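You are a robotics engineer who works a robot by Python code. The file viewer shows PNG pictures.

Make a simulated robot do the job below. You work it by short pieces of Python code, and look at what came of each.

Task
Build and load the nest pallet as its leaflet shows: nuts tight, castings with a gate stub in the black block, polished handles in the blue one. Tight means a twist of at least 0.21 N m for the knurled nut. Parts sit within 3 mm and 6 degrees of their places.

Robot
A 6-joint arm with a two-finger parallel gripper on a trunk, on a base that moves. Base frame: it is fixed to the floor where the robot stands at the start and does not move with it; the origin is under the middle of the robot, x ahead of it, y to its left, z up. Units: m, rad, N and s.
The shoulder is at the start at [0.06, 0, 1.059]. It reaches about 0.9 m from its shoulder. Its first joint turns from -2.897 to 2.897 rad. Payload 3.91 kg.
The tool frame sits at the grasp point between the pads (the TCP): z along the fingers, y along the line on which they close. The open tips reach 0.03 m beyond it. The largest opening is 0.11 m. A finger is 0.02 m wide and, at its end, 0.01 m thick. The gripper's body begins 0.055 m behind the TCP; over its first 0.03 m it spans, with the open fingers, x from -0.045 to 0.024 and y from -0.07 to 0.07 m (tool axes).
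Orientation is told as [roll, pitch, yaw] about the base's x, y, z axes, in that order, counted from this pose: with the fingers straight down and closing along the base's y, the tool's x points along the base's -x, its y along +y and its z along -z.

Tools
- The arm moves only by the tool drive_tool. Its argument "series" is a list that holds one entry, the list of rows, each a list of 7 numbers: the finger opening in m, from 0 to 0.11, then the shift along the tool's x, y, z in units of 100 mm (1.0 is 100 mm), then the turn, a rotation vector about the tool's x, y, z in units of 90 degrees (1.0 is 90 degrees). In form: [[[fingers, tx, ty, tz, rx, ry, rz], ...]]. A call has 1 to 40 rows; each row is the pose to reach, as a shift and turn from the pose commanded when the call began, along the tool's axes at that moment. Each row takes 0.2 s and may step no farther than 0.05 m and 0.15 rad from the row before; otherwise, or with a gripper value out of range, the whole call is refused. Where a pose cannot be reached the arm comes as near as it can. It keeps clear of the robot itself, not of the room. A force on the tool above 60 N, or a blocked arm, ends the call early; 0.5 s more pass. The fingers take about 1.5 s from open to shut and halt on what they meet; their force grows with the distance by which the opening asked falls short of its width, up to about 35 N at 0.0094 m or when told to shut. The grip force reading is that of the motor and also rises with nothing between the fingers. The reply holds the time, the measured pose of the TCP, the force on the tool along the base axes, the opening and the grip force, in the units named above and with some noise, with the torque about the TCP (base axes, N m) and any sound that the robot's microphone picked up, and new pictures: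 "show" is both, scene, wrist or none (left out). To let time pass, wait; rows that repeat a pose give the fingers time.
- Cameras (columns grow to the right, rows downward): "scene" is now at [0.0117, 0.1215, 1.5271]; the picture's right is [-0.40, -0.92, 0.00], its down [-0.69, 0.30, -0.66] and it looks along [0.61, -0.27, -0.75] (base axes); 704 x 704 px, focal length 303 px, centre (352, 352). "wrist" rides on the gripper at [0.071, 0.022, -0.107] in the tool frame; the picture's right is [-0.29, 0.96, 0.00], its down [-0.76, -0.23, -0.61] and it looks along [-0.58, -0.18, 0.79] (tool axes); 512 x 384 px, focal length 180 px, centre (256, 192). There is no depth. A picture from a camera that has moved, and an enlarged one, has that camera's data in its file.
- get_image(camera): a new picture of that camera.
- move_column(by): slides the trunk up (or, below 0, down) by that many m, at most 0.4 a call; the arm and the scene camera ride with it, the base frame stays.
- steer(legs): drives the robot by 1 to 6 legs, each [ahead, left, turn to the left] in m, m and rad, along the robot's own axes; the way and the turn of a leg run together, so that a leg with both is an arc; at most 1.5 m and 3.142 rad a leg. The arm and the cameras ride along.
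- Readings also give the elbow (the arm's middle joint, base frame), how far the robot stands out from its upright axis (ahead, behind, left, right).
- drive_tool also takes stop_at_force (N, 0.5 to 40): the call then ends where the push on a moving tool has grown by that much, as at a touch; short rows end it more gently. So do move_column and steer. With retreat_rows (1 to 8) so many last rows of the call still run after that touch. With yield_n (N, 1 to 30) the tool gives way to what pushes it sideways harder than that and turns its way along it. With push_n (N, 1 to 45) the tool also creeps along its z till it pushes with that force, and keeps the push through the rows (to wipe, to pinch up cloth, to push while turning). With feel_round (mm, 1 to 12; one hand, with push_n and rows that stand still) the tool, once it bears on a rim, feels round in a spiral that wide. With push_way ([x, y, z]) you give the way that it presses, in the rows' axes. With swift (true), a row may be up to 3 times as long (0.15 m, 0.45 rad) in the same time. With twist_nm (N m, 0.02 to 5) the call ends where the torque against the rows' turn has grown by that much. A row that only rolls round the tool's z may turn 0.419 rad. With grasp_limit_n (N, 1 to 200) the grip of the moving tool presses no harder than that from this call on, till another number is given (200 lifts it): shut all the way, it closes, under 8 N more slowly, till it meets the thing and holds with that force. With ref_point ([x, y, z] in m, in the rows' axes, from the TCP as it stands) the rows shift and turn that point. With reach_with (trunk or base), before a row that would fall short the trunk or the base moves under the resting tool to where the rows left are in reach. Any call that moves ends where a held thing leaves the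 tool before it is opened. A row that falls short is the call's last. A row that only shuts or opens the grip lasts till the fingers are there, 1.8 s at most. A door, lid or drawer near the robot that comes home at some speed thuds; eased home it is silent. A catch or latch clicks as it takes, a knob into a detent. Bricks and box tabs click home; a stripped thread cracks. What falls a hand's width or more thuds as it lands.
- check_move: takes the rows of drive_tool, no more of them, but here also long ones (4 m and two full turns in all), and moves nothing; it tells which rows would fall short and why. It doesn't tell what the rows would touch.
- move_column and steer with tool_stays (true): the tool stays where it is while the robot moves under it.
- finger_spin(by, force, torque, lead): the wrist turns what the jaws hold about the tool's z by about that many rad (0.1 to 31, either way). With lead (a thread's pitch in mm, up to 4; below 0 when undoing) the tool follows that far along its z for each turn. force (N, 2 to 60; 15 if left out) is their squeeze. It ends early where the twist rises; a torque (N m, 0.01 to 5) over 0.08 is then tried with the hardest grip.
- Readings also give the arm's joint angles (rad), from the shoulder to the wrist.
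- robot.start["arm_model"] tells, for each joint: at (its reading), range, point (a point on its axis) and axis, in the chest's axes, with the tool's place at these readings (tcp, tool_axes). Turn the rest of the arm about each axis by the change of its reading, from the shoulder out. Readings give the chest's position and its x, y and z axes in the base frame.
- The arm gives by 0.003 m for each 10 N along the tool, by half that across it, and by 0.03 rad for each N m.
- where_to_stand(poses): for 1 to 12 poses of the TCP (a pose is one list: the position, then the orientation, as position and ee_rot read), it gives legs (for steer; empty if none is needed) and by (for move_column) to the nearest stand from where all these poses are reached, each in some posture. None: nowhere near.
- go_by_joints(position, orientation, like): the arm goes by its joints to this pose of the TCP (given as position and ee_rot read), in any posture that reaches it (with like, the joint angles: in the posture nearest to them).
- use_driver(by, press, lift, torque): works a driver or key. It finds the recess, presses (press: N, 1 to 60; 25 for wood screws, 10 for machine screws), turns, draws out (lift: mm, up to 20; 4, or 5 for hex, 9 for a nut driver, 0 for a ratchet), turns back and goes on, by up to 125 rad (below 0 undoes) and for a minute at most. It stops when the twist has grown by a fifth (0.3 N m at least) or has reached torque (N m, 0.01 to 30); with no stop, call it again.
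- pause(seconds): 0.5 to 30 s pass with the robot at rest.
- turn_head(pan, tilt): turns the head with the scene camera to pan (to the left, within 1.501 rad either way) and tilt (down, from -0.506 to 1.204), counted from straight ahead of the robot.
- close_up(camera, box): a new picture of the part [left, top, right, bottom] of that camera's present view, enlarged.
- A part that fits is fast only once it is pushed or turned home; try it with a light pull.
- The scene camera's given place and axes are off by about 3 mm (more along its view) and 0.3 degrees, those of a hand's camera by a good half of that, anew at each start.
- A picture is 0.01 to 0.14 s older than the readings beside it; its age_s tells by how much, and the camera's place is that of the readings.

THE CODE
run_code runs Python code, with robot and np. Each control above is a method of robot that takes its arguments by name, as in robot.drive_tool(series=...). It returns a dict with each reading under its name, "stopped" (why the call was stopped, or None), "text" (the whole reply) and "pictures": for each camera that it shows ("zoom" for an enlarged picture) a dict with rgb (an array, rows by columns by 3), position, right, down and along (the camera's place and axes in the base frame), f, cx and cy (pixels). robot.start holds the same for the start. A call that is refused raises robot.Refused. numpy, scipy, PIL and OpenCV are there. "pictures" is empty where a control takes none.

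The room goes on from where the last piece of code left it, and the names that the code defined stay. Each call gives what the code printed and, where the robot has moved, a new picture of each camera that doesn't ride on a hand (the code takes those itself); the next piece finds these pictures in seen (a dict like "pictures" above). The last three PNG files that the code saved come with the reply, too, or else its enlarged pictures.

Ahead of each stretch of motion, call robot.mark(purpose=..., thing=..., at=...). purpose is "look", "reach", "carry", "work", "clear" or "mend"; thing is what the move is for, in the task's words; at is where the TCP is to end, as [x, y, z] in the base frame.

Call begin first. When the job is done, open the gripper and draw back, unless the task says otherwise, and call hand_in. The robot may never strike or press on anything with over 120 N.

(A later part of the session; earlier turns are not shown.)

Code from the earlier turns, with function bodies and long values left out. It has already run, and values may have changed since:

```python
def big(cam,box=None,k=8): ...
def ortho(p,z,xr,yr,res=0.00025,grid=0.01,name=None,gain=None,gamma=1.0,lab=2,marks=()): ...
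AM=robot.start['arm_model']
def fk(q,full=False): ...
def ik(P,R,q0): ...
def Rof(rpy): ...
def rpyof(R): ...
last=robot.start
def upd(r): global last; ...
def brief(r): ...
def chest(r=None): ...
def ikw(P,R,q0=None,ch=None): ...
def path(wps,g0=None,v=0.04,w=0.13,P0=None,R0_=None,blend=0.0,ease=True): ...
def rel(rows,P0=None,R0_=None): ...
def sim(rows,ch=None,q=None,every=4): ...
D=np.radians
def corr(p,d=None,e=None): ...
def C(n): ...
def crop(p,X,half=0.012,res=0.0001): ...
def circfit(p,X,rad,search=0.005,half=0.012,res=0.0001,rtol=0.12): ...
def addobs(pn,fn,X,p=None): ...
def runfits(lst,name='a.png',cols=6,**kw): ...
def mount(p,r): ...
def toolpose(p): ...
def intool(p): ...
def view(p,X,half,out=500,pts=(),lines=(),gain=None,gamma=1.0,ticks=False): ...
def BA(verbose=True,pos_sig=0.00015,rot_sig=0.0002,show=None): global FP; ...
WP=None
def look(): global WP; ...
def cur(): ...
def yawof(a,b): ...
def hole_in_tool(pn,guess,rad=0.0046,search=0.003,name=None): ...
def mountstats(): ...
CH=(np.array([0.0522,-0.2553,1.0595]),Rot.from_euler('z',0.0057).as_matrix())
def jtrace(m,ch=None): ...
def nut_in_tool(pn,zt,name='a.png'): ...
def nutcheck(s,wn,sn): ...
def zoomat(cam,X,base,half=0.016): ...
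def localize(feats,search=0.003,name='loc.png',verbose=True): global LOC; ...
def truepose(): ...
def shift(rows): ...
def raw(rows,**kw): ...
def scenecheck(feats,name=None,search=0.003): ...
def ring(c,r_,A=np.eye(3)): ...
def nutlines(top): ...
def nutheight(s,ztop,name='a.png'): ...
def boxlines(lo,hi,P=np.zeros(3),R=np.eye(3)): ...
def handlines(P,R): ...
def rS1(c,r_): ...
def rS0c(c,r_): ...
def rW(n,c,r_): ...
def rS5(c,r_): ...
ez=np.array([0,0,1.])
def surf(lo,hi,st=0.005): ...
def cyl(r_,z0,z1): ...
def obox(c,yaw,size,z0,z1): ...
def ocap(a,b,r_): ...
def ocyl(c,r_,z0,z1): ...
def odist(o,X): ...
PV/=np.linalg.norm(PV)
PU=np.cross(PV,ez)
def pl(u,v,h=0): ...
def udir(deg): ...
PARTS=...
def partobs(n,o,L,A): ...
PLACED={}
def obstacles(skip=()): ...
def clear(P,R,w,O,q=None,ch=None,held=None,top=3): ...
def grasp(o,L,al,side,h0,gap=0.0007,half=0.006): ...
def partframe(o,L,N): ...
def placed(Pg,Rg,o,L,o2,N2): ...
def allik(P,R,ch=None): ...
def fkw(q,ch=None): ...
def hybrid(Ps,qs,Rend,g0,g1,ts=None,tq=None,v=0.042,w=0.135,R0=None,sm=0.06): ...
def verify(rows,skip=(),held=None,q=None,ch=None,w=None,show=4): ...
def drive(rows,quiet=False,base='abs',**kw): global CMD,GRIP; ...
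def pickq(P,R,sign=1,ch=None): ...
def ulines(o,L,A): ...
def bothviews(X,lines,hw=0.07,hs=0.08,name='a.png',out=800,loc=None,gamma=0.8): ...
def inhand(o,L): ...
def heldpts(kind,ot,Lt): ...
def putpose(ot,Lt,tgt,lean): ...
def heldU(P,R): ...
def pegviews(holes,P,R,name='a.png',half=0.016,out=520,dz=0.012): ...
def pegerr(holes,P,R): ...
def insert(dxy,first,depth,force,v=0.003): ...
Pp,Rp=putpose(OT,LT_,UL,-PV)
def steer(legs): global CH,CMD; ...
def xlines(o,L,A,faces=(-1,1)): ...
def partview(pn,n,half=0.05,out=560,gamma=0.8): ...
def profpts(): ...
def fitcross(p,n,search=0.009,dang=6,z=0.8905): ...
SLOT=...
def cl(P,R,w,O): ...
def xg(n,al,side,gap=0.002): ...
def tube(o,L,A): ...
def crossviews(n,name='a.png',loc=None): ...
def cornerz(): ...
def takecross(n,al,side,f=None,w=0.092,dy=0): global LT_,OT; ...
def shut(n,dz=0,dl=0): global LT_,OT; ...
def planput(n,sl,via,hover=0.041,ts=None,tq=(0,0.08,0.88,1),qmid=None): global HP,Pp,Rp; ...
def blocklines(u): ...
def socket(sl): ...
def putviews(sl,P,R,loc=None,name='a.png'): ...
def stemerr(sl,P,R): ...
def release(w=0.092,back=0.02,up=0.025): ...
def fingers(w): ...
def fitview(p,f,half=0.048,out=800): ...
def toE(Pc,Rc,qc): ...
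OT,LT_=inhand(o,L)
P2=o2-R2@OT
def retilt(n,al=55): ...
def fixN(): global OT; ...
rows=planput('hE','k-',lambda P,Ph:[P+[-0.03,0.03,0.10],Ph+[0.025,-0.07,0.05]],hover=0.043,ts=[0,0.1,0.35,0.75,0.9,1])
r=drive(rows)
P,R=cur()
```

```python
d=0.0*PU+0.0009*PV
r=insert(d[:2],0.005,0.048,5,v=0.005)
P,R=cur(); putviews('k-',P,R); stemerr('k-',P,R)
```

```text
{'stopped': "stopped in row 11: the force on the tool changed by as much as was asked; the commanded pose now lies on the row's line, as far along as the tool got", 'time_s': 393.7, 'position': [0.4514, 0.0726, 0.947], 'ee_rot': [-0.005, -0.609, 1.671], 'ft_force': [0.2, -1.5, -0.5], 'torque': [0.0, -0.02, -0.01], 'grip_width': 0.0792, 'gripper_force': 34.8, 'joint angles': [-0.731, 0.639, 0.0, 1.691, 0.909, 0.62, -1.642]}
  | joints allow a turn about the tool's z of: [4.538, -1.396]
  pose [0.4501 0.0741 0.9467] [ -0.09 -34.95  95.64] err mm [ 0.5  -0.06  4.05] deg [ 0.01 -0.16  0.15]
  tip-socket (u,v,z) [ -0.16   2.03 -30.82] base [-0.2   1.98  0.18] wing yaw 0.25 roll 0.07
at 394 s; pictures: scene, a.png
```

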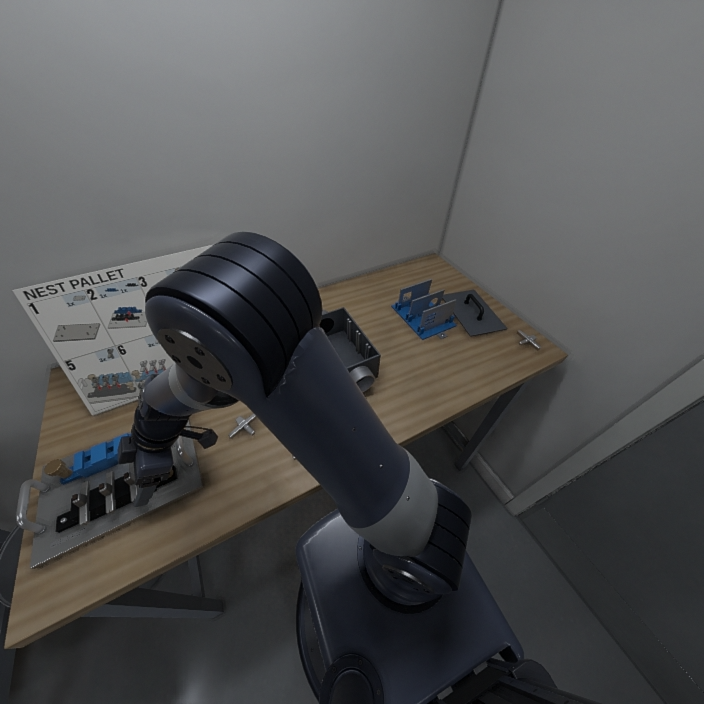

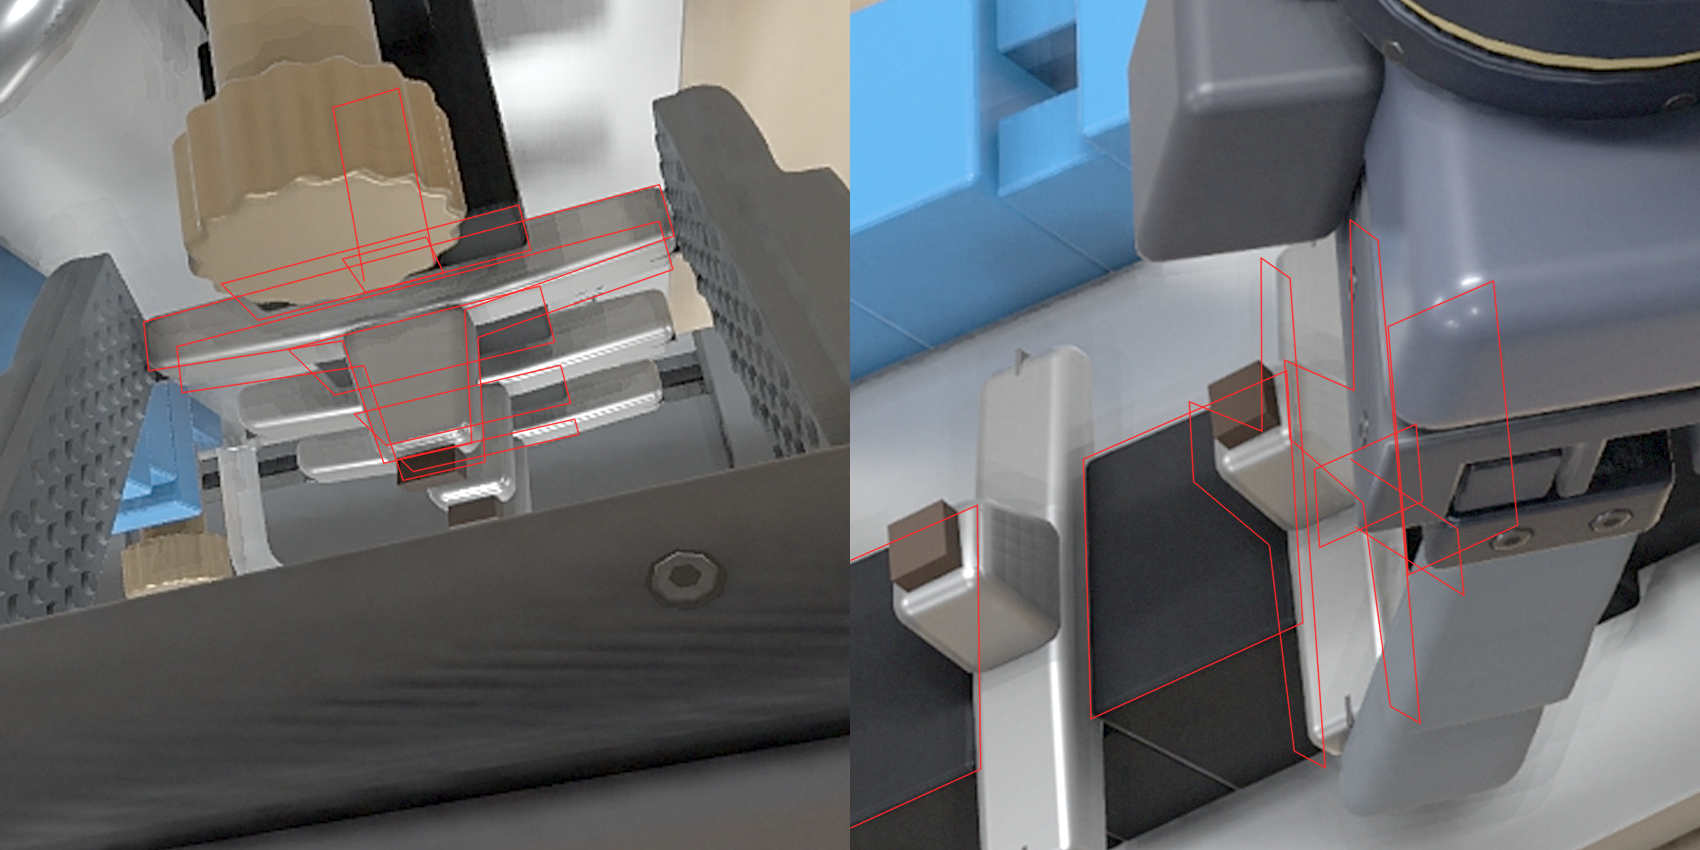

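```python
print(PARTS); print(PLACED); print(SLOT)
print(cur())
```

```text
{'hA': (array([ 0.5094, -0.1117,  0.885 ]), array([-0.8984, -0.4391,  0.    ])), 'hC': (array([ 0.3922, -0.2301,  0.885 ]), array([-0.9976, -0.0698,  0.    ])), 'hE': (array([ 0.6141, -0.2266,  0.885 ]), array([-0.0438, -0.999 ,  0.    ])), 'hX': (array([ 0.4639, -0.9121,  0.885 ]), array([-0.0565,  0.9984,  0.    ]))}
{'U1': array([0.5034, 0.0105, 0.8936]), 'U2': array([0.4795, 0.2654, 0.8936]), 'hB': array([0.4409, 0.1734, 0.926 ]), 'hD': array([0.4446, 0.1336, 0.926 ])}
{'k+': array([0.4409, 0.1734, 0.926 ]), 'k0': array([0.4446, 0.1336, 0.926 ]), 'k-': array([0.4484, 0.0937, 0.926 ]), 'b+': array([0.5345, 0.1821, 0.926 ]), 'b0': array([0.5382, 0.1423, 0.926 ]), 'b-': array([0.542 , 0.1025, 0.926 ])}
(array([0.4501, 0.0741, 0.9467]), array([[ 0.0806, -0.9952, -0.0548],
       [-0.8157, -0.0974,  0.5702],
       [-0.5728, -0.0013, -0.8197]]))
at 394 s; pictures: none, as the robot has not moved
```

```python
print(last['joint angles'], CH)
look()
from PIL import Image
Image.fromarray(SP_['rgb'] if 'SP_' in globals() else robot.get_image(camera='scene')['pictures']['scene']['rgb']).save('s.png')
```

```text
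[-0.731, 0.639, 0.0, 1.691, 0.909, 0.62, -1.642] (array([ 0.0931, -0.323 ,  1.0595]), array([[ 1.    , -0.0066,  0.    ],
       [ 0.0066,  1.    ,  0.    ],
       [ 0.    ,  0.    ,  1.    ]]))
at 394 s; pictures: s.png
```

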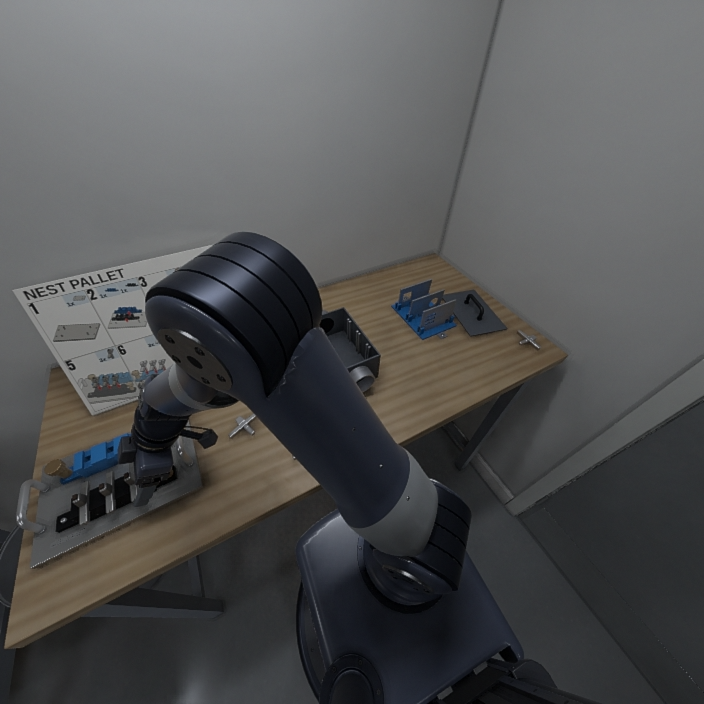

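```python
PLACED['hE']=SLOT['k-']; PARTS.pop('hE')
rowsA=release(); verify(rowsA,['hE'])
robot.mark(purpose='clear',thing='casting in the black block',at=rowsA[-1][0].tolist())
drive(rowsA,base='rel')
n='hC'; al=55
Pg,Rg=xg(n,al,1); Ppre=Pg+[0,0,0.02]
P,R=cur(); q0=np.array(last['joint angles'])
print(Pg,np.degrees(rpyof(Rg)))
for q in allik(Ppre,Rg): print(np.round(q,2))
```

```text
rows 4 max joint step 0.04 min|j6| 0.62 end q [-0.71  0.55  1.69  0.81  0.7  -1.54] [((12.6, 0), ('fing', 'blue')), ((22.7, 0), ('fing', 'plate')), ((25.8, 0), ('fing', 'black')), ((28.9, 0), ('fing', 'hDw'))]
{'stopped': None, 'time_s': 395.2, 'position': [0.4506, 0.0605, 0.9891], 'ee_rot': [-0.004, -0.609, 1.67], 'ft_force': [0.5, -0.4, -0.2], 'torque': [0.0, 0.01, -0.02], 'grip_width': 0.092, 'gripper_force': 0.0, 'joint angles': [-0.709, 0.539, 0.0, 1.686, 0.806, 0.7, -1.531]}
  | joints allow a turn about the tool's z of: [4.538, -1.396]
  pose [0.4498 0.0624 0.9883] [ -0.1  -34.93  95.59] err mm [-1.37 -0.32  0.27] deg [-0.02 -0.01 -0.05]
[ 0.4132 -0.2286  0.9064] [ 0.    55.     4.004]
[-0.24  0.84  0.    1.62  0.14  1.63  0.11]
at 395 s; pictures: scene
```

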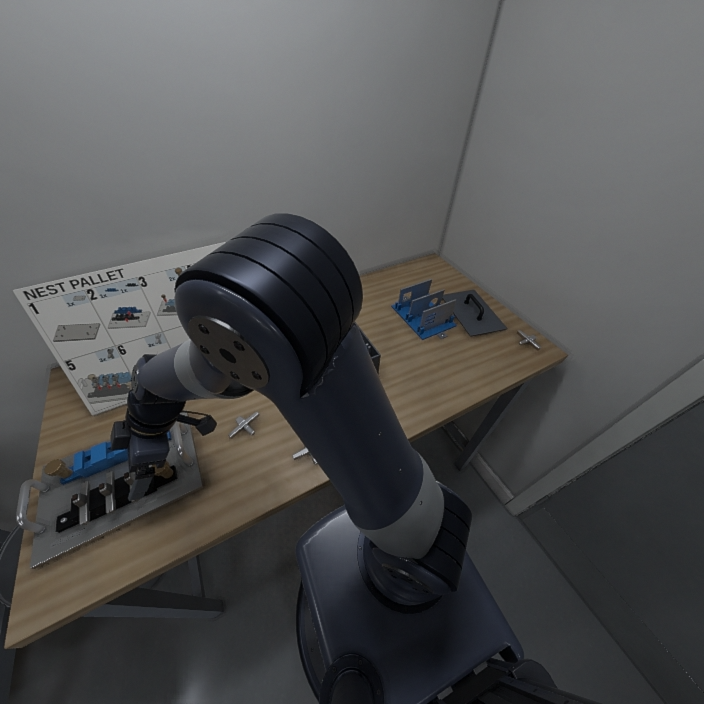

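```python
qg=pickq(Ppre,Rg)
rows=hybrid([P,P+[0,-0.02,0.03],Ppre+[0.0,0.10,0.08],Ppre+[0,0.0,0.03],Ppre],[q0,q0,qg,qg],Rg,0.092,0.092,tq=[0,0.05,0.9,1],sm=0.06)
verify(rows,[],show=8)
# also check the insertion pose
ot=Rg.T@(PARTS[n][0]-Pg); Lt=Rg.T@PARTS[n][1]
Pq,Rq=putpose(ot,Lt,SLOT['b+'],PV); print(Pq,np.degrees(rpyof(Rq)),cl(Pq,Rq,0.079,obstacles([n])))
print(clear(Pq,Rq,0.083,obstacles([n]),top=8))
print([np.round(q,2) for q in allik(Pq,Rq)])
```

```text
rows 19 max joint step 0.16 min|j6| 0.75 end q [-0.24  0.84  1.62  0.14  1.63  0.11] [((12.2, 18), ('fing', 'hCw')), ((22.1, 3), ('fing', 'U1c')), ((28.3, 3), ('fing', 'U1b')), ((39.3, 18), ('fing', 'hCs')), ((40.2, 2), ('fing', 'nut2')), ((42.1, 18), ('lump', 'table')), ((42.8, 0), ('fing', 'hEs')), ((45.9, 0), ('fing', 'hEw'))]
[0.5365 0.1608 0.9471] [  0.     -35.      95.3397] [(5.0, 'fing', 'hBw'), (6.4, 'fing', 'hDw'), (19.0, 'fing', 'black')]
[(np.float64(3.0), 'fing', 'hBw'), (np.float64(6.4), 'fing', 'hDw'), (np.float64(17.0), 'fing', 'black'), (np.float64(21.5), 'fing', 'blue'), (np.float64(23.2), 'fing', 'plate'), (np.float64(28.6), 'cam', 'U1c'), (np.float64(29.0), 'fing', 'hBs'), (np.float64(29.0), 'fing', 'hDs')]
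[array([-0.74,  0.89,  0.  ,  1.21, -2.43, -0.77,  1.77]), array([-0.74,  0.89,  0.  ,  1.21,  0.71,  0.77, -1.37])]
at 395 s; pictures: none, as the robot has not moved
```

```python
robot.mark(purpose='reach',thing='polished handle',at=Pg.tolist())
drive(rows)
zw=corr(zoomat('wrist',PARTS[n][0],WP,0.045)); f=fitcross(zw,n,search=0.003,dang=2)
print((f[0]-PARTS[n][0])*1000,np.degrees(np.arctan2(f[1][1],f[1][0])))
old=PARTS[n]; PARTS[n]=f; crossviews(n)
```

```text
{'stopped': None, 'time_s': 399.4, 'position': [0.4125, -0.2331, 0.9254], 'ee_rot': [0.0, 0.955, 0.065], 'ft_force': [-0.6, 0.2, -0.6], 'torque': [0.0, 0.01, -0.01], 'grip_width': 0.092, 'gripper_force': 0.1, 'joint angles': [-0.23, 0.834, 0.0, 1.625, 0.141, 1.628, 0.108]}
  | joints allow a turn about the tool's z of: [2.793, -2.967]
  pose [ 0.4121 -0.2321  0.9258] [-0.15 54.73  3.48] err mm [-1.17 -3.44 -0.56] deg [-0.07 -0.27 -0.4 ]
[-0.2762 -2.0246  0.    ] -176.24547193826504
at 399 s; pictures: scene, a.png
```

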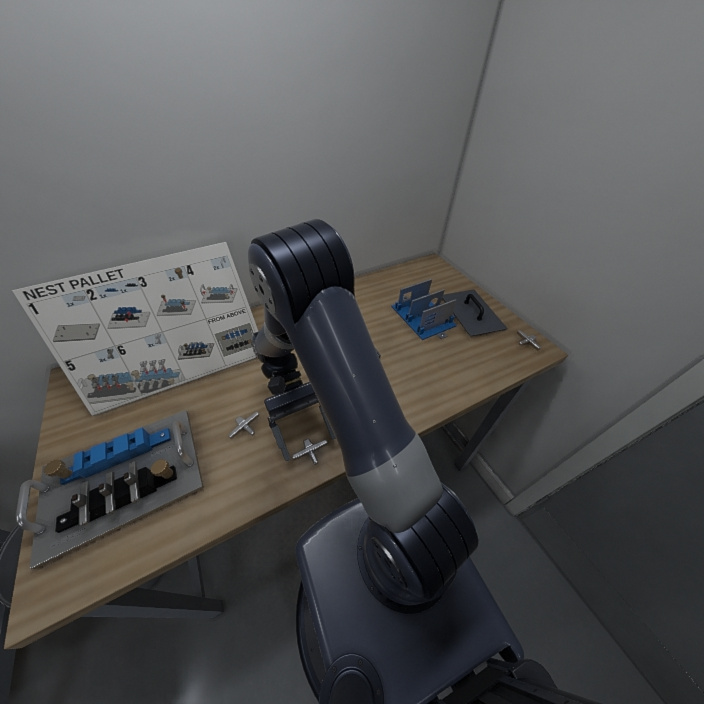

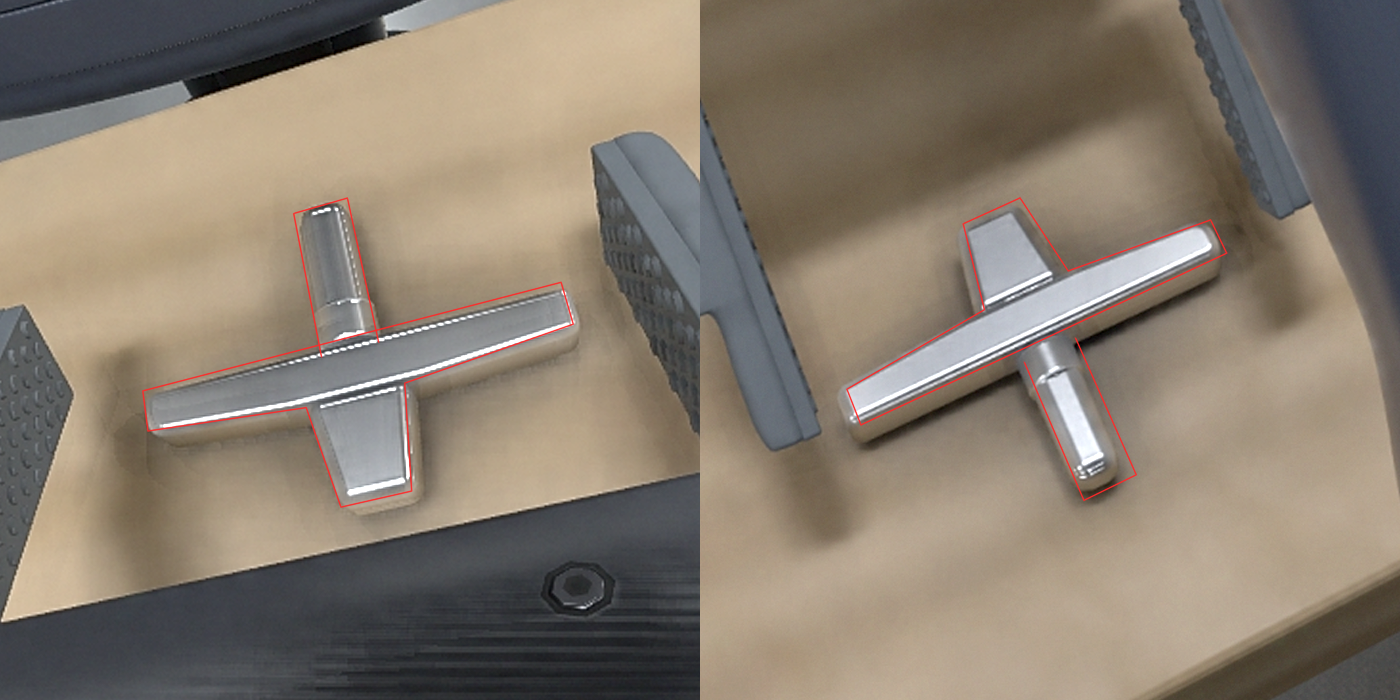

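```python
takecross(n,al,1,f)
zw=corr(zoomat('wrist',PARTS[n][0],WP,0.045)); f2=fitcross(zw,n,search=0.003,dang=2)
print((f2[0]-PARTS[n][0])*1000,np.degrees(np.arctan2(f2[1][1],f2[1][0])))
crossviews(n)
```

```text
{'stopped': None, 'time_s': 400.7, 'position': [0.4141, -0.2288, 0.9059], 'ee_rot': [0.005, 0.965, 0.071], 'ft_force': [0.9, 0.0, -0.4], 'torque': [0.01, -0.01, -0.01], 'grip_width': 0.092, 'gripper_force': 0.1, 'joint angles': [-0.236, 0.89, 0.0, 1.609, 0.147, 1.597, 0.101]}
  | joints allow a turn about the tool's z of: [2.793, -2.967]
  pose [ 0.4141 -0.2285  0.9069] [ 0.29 55.24  4.  ] err mm [1.17 2.23 0.26] deg [0.15 0.25 0.  ]
corner [np.float64(0.8814), np.float64(0.8817)] part in grasp frame err mm [ 2.1 -1.3  0.3]
[-0.032   0.8543  0.    ] -176.20954826913152
at 401 s; pictures: scene, a.png
```

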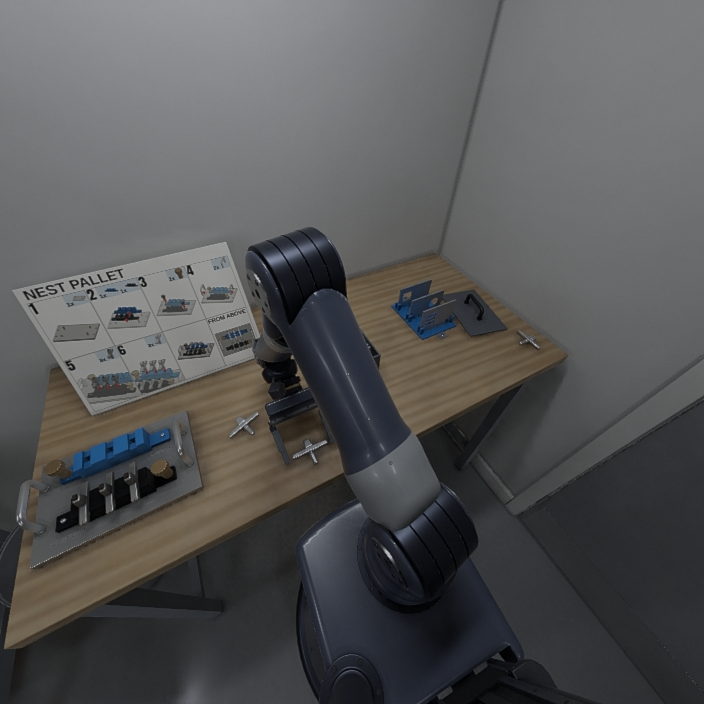

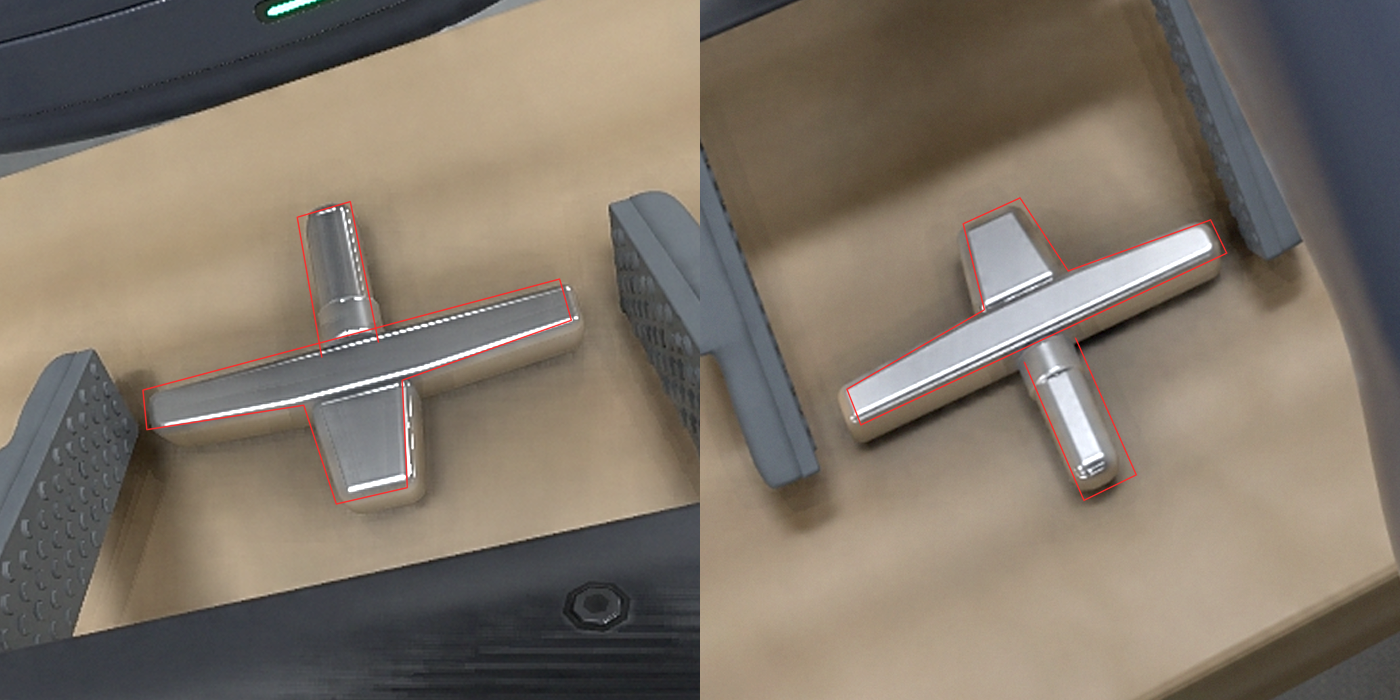

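```python
PARTS[n]=f2
shut(n,dz=-0.0005,dl=0.0012); fixN(); print(OT,LT_)
rows=planput(n,'b+',lambda P,Ph:[P+[0.01,0.03,0.11],Ph+[-0.005,-0.04,0.052]],hover=0.043,ts=[0,0.1,0.35,0.75,0.9,1])
```

```text
{'stopped': None, 'time_s': 401.9, 'position': [0.4126, -0.2292, 0.907], 'ee_rot': [0.005, 0.966, 0.076], 'ft_force': [-1.1, -0.8, 0.9], 'torque': [0.03, -0.01, -0.02], 'grip_width': 0.0791, 'gripper_force': 34.6, 'joint angles': [-0.239, 0.892, 0.0, 1.609, 0.143, 1.597, 0.099]}
  | joints allow a turn about the tool's z of: [2.793, -2.967]
  pose [ 0.4122 -0.2283  0.9069] [ 0.11 55.36  4.36] err mm [-0.71  0.33  0.54] deg [-0.12  0.11  0.52]
corner [np.float64(0.8816), np.float64(0.8817)]
wing offset in tool y -0.47874795075549414
in hand [-0.0058  0.      0.0302] [0.5684 0.     0.8227]
N fix 0
[-0.0058  0.      0.0302] [0.5684 0.     0.8227]
rows 19 max joint step 0.15 min|j6| 0.85 end q [-0.74  0.82  1.18  0.65  0.85 -1.28] [((6.0, 18), ('held', 'blue')), ((20.0, 0), ('held', 'table')), ((26.8, 18), ('fing', 'hBw')), ((28.0, 18), ('held', 'nut1')), ((29.5, 11), ('held', 'U1c')), ((33.2, 18), ('fing', 'hDw')), ((34.0, 18), ('fing', 'blue'))]
at 402 s; pictures: scene, a.png
```

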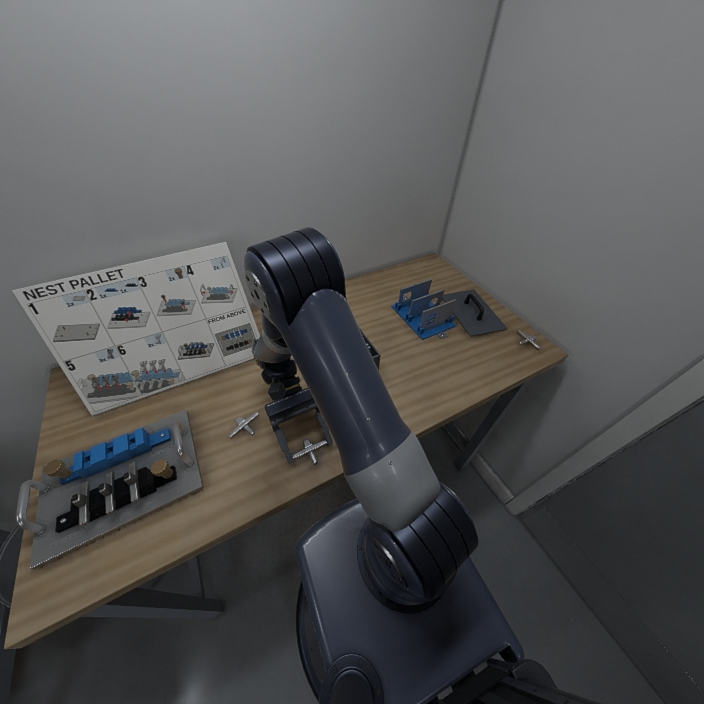

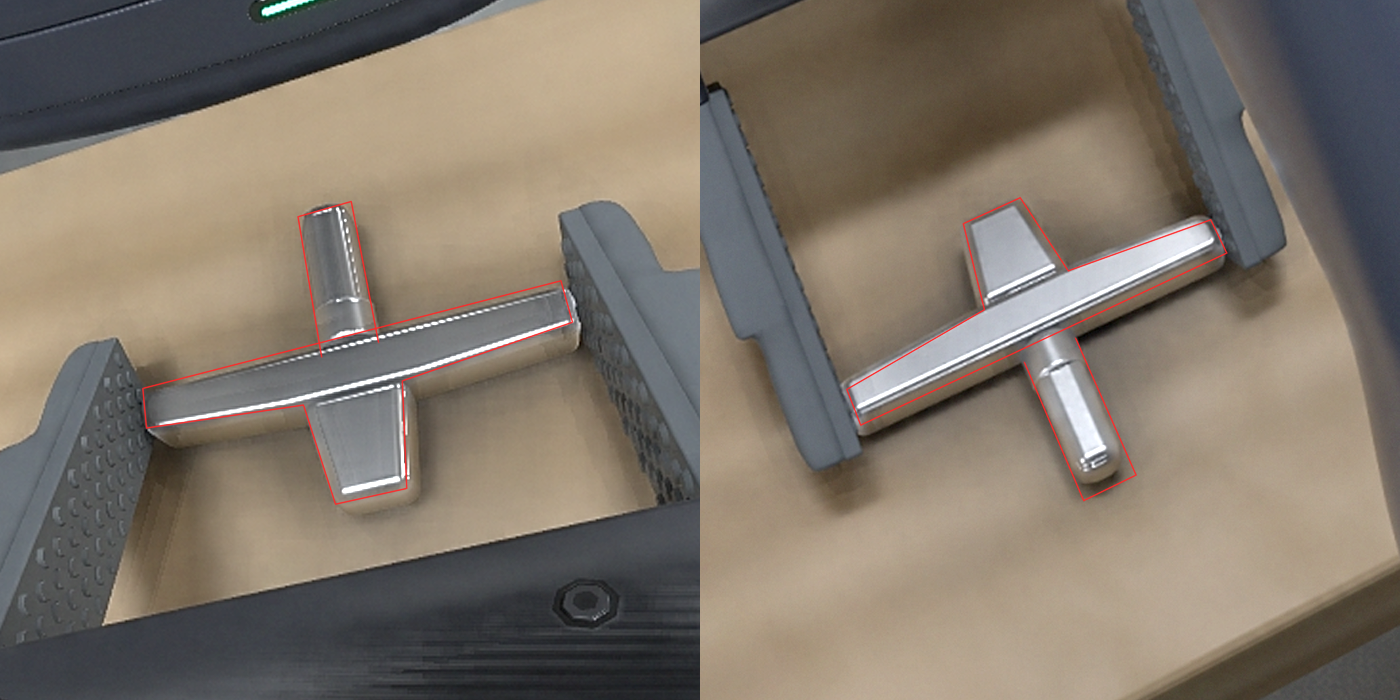

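```python
robot.mark(purpose='carry',thing='polished handle into the blue block',at=Pp.tolist())
drive(rows)
P,R=cur(); stemerr('b+',P,R); putviews('b+',P,R)
```

```text
{'stopped': None, 'time_s': 406.1, 'position': [0.5362, 0.1596, 0.9914], 'ee_rot': [0.0, -0.606, 1.664], 'ft_force': [0.3, -0.2, -0.8], 'torque': [0.0, -0.01, 0.03], 'grip_width': 0.0791, 'gripper_force': 34.7, 'joint angles': [-0.742, 0.822, 0.0, 1.182, 0.648, 0.852, -1.281]}
  | joints allow a turn about the tool's z of: [4.189, -1.745]
  pose [0.5374 0.1606 0.9916] [  0.21 -34.63  95.3 ] err mm [0.82 0.25 1.06] deg [-0.03  0.17  0.07]
  tip-socket (u,v,z) [ 0.65  0.16 13.06] base [ 0.74  0.17 44.06] wing yaw 0.07 roll -0.17
at 406 s; pictures: scene, a.png
```

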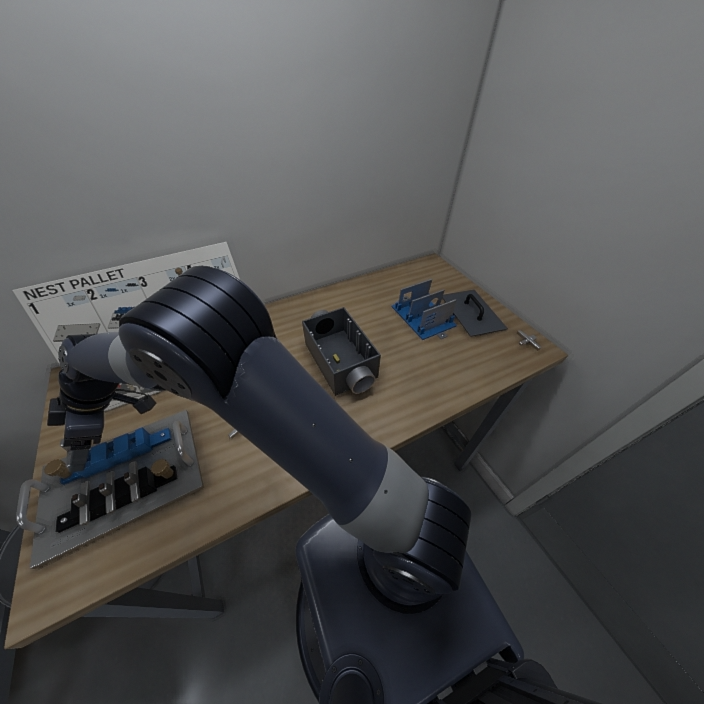

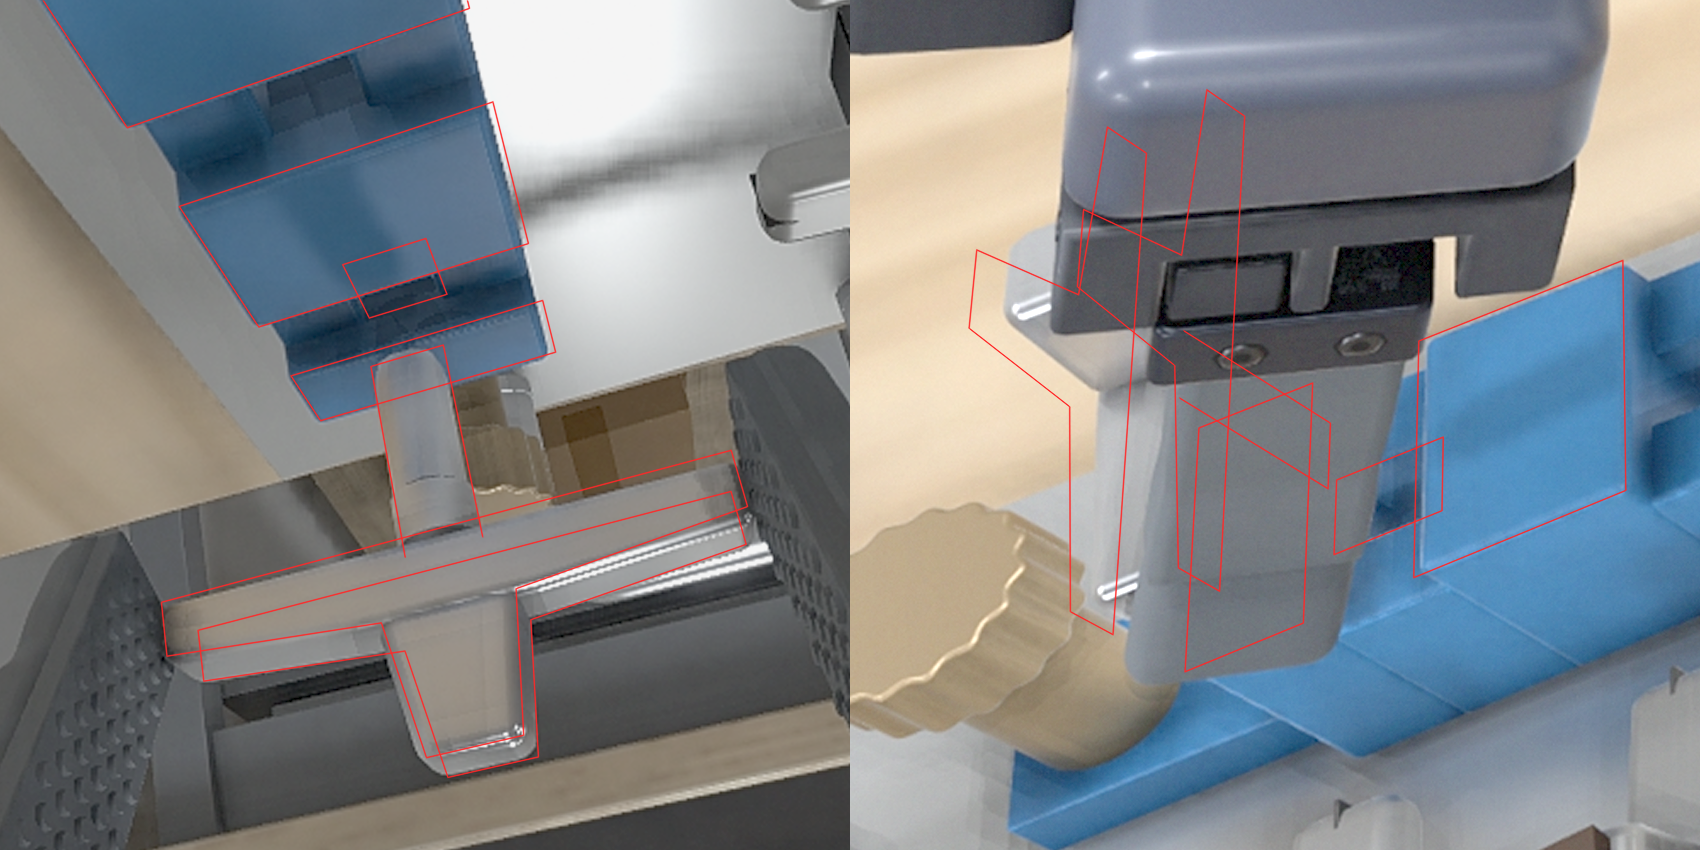

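```python
dxy=(PV*0.0011-PU*0.0002)[:2]
insert(dxy,0.006,0.049,5,v=0.005)
P,R=cur(); stemerr('b+',P,R); putviews('b+',P,R)
```

```text
{'stopped': "stopped in row 11: the force on the tool changed by as much as was asked; the commanded pose now lies on the row's line, as far along as the tool got", 'time_s': 409.0, 'position': [0.5375, 0.161, 0.9475], 'ee_rot': [0.0, -0.608, 1.664], 'ft_force': [0.3, 1.4, 0.6], 'torque': [0.03, -0.01, 0.0], 'grip_width': 0.0791, 'gripper_force': 34.4, 'joint angles': [-0.742, 0.892, 0.0, 1.206, 0.705, 0.775, -1.363]}
  | joints allow a turn about the tool's z of: [4.363, -1.571]
  pose [0.5372 0.1627 0.9456] [  0.2  -34.76  95.24] err mm [0.13 1.02 2.97] deg [ 0.13  0.01 -0.06]
  tip-socket (u,v,z) [  0.7    2.39 -32.92] base [ 0.79  2.32 -1.92] wing yaw 0.01 roll -0.17
at 409 s; pictures: scene, a.png
```

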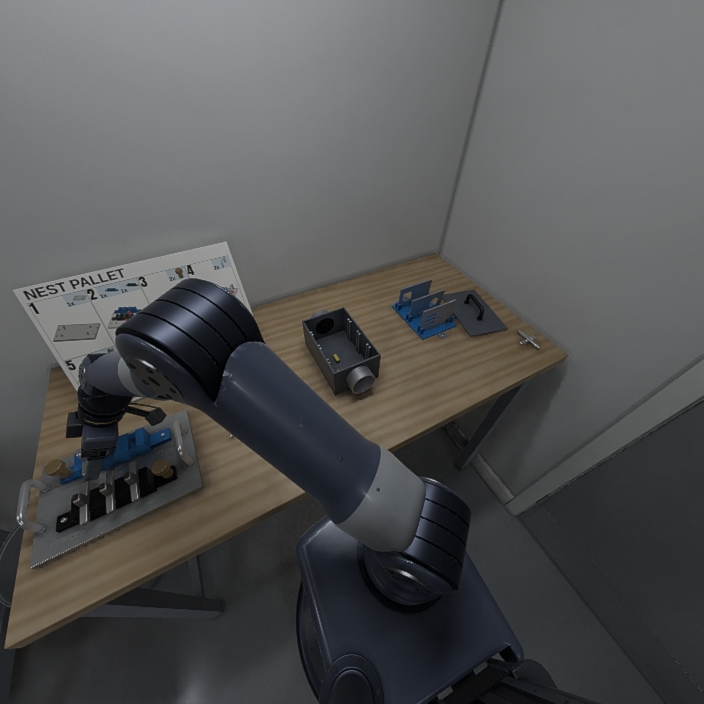

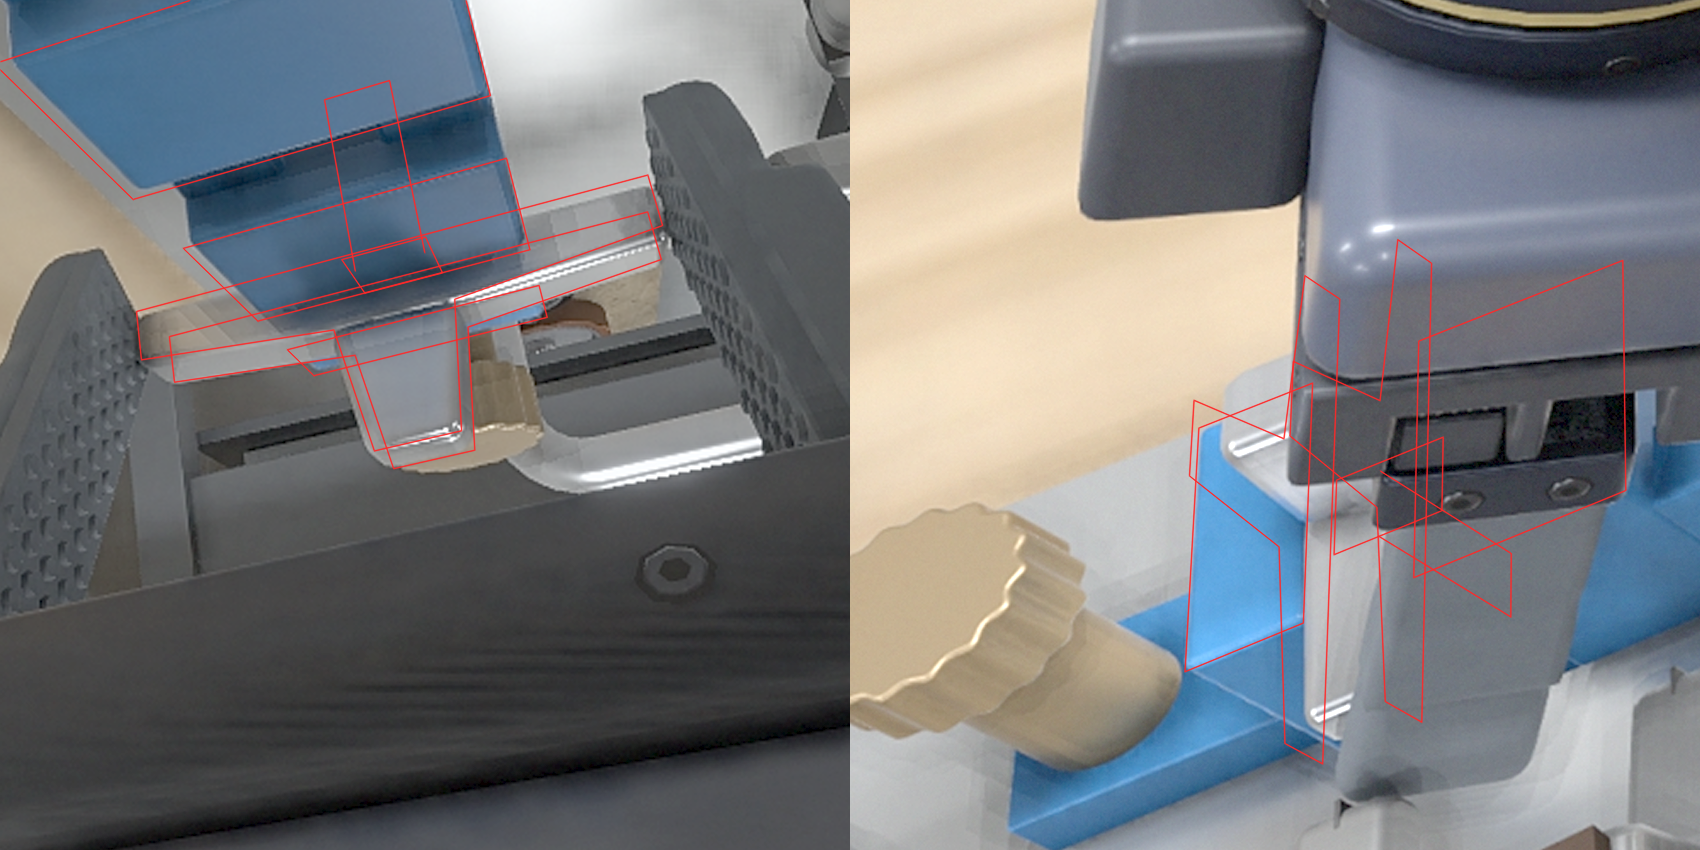

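```python
PLACED['hC']=SLOT['b+']; PARTS.pop('hC')
rowsA=release(w=0.084); verify(rowsA,['hC'])
robot.mark(purpose='clear',thing='polished handle in the blue block',at=rowsA[-1][0].tolist())
drive(rowsA,base='rel')
o_=SLOT['b+']
bothviews(SLOT['b+']+[0,0,0.02],xlines(o_,-ez,PU)+blocklines(0.047),hw=0.06,hs=0.06,out=850,gamma=0.6,name='a.png')
n='hA'
P,R=cur(); q0=np.array(last['joint angles'])
for al in (45,50,55):
    Pg,Rg=xg(n,al,1); Ppre=Pg+[0,0,0.02]
    ot=Rg.T@(PARTS[n][0]-Pg); Lt=Rg.T@PARTS[n][1]
    Pq,Rq=putpose(ot,Lt,SLOT['b0'],PV)
    print(al,Pg,np.degrees(rpyof(Rg)).round(1),[np.round(q,2) for q in allik(Ppre,Rg)],[np.round(q,2) for q in allik(Pg,Rg)],cl(Pg,Rg,0.092,obstacles([n])))
    print('   ',[(float(a),b,c) for a,b,c in clear(Pq,Rq,0.083,obstacles([n]),top=8)])
```

```text
rows 4 max joint step 0.03 min|j6| 0.77 end q [-0.73  0.82  1.21  0.66  0.84 -1.31] [((3.3, 0), ('fing', 'hBw')), ((7.0, 0), ('fing', 'hDw')), ((17.3, 0), ('fing', 'black')), ((21.2, 0), ('fing', 'blue'))]
{'stopped': None, 'time_s': 410.2, 'position': [0.5374, 0.1492, 0.9892], 'ee_rot': [-0.004, -0.603, 1.664], 'ft_force': [-0.1, -0.7, 0.6], 'torque': [-0.02, 0.0, -0.01], 'grip_width': 0.0842, 'gripper_force': 0.1, 'joint angles': [-0.728, 0.808, 0.0, 1.213, 0.654, 0.841, -1.307]}
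  | joints allow a turn about the tool's z of: [4.189, -1.571]
  pose [0.5378 0.1495 0.9886] [ -0.11 -34.55  95.25] err mm [-0.55 -1.84  1.62] deg [-0.19 -0.27 -0.16]
45 [ 0.5257 -0.1038  0.9093] [ 0. 45. 26.] [array([-0.51,  1.05,  0.  ,  1.04,  0.04,  1.83,  0.05])] [array([-0.51,  1.08,  0.  ,  1.05,  0.04,  1.8 ,  0.05])] [(33.3, 'fing', 'U1c'), (33.6, 'fing', 'U1a'), (37.3, 'body', 'U1a')]
    [(2.4, 'fing', 'hEw'), (3.0, 'fing', 'hDw'), (16.3, 'cam', 'U1c'), (17.0, 'fing', 'black'), (21.3, 'cam', 'U1a'), (21.5, 'fing', 'blue'), (22.2, 'fing', 'plate'), (29.0, 'fing', 'hEs')]
50 [ 0.5271 -0.1031  0.9079] [-0. 50. 26.] [array([-0.5 ,  1.11,  0.  ,  0.98,  0.05,  1.93,  0.05])] [array([-0.5 ,  1.14,  0.  ,  0.97,  0.05,  1.9 ,  0.05])] [(29.8, 'lump', 'table'), (31.4, 'fing', 'U1a'), (32.0, 'fing', 'U1c')]
    [(3.0, 'fing', 'hDw'), (4.4, 'fing', 'hEw'), (17.0, 'fing', 'black'), (21.5, 'fing', 'blue'), (22.7, 'fing', 'plate'), (22.8, 'cam', 'U1c'), (25.6, 'cam', 'U1a'), (29.0, 'fing', 'hDs')]
55 [ 0.5284 -0.1025  0.9064] [-0. 55. 26.] [] [] [(22.1, 'lump', 'table'), (26.0, 'wrist', 'leaflet'), (30.8, 'fing', 'U1a')]
    [(3.0, 'fing', 'hDw'), (6.4, 'fing', 'hEw'), (17.0, 'fing', 'black'), (21.5, 'fing', 'blue'), (23.2, 'fing', 'plate'), (29.0, 'fing', 'hDs'), (29.0, 'fing', 'hEs'), (30.1, 'fing', 'hBw')]
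at 410 s; pictures: scene, a.png
```

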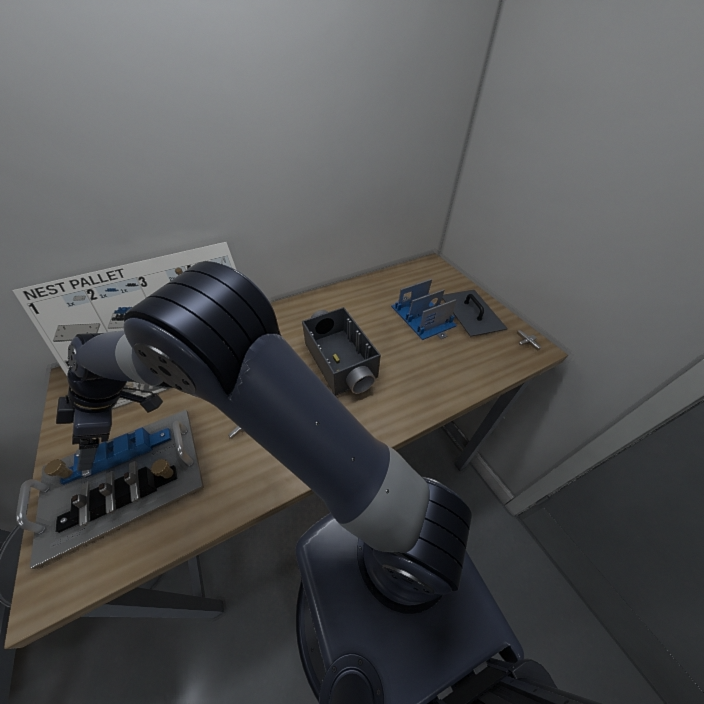

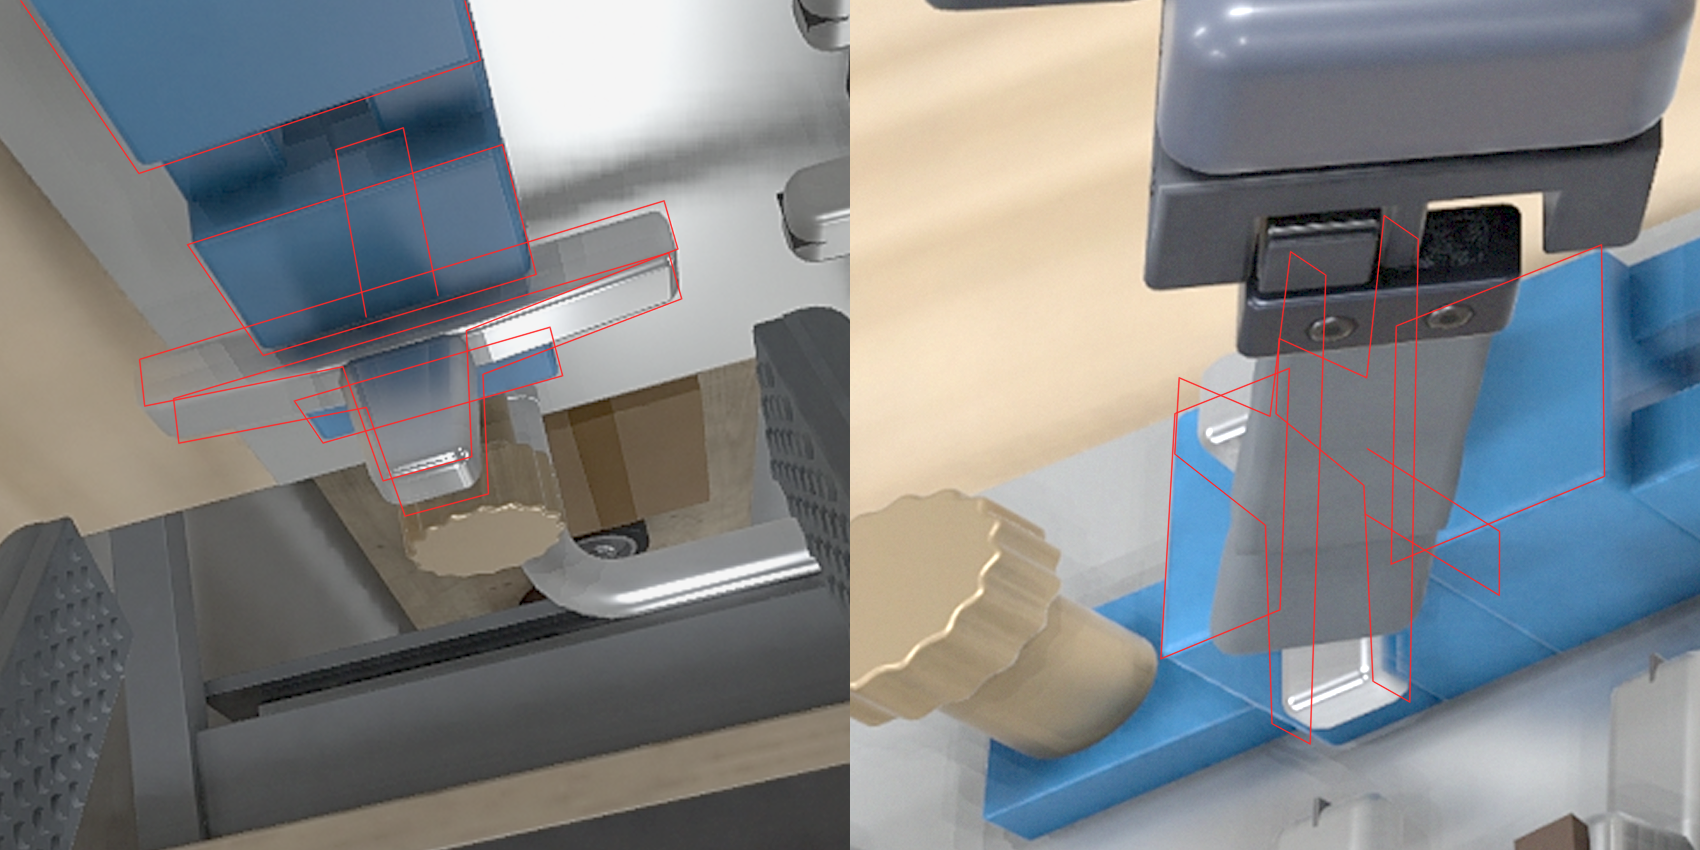

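```python
print(AM['range'])
al=49
Pg,Rg=xg(n,al,1); Ppre=Pg+[0,0,0.02]; qg=pickq(Ppre,Rg)
rows=hybrid([P,P+[0,-0.02,0.035],Ppre+[0.0,0.07,0.10],Ppre+[0,0.0,0.035],Ppre],[q0,q0,qg,qg],Rg,0.084,0.092,ts=[0,0.12,0.65,0.88,1],tq=[0,0.05,0.95,1],sm=0.06)
verify(rows,[],show=8)
print(robot.check_move(series=[rel(rows,*cur())])['text'])
```

```text
[[-2.86234, 2.86234], [-1.46608, 2.05949], [0.0, 0.0], [0.03491, 2.6529], [-2.86234, 2.86234], [-2.00713, 2.00713], [-3.00197, 3.00197]]
rows 16 max joint step 0.15 min|j6| 0.90 end q [-0.5   1.09  0.99  0.05  1.91  0.05] [((12.2, 15), ('fing', 'hAw')), ((35.0, 5), ('fing', 'U1c')), ((35.3, 0), ('fing', 'hDs')), ((36.3, 5), ('fing', 'U1a')), ((38.6, 15), ('body', 'U1a')), ((38.9, 15), ('body', 'U1c')), ((39.3, 15), ('fing', 'hAs')), ((41.3, 0), ('fing', 'hDw'))]
every row is in reach
at 410 s; pictures: scene
```

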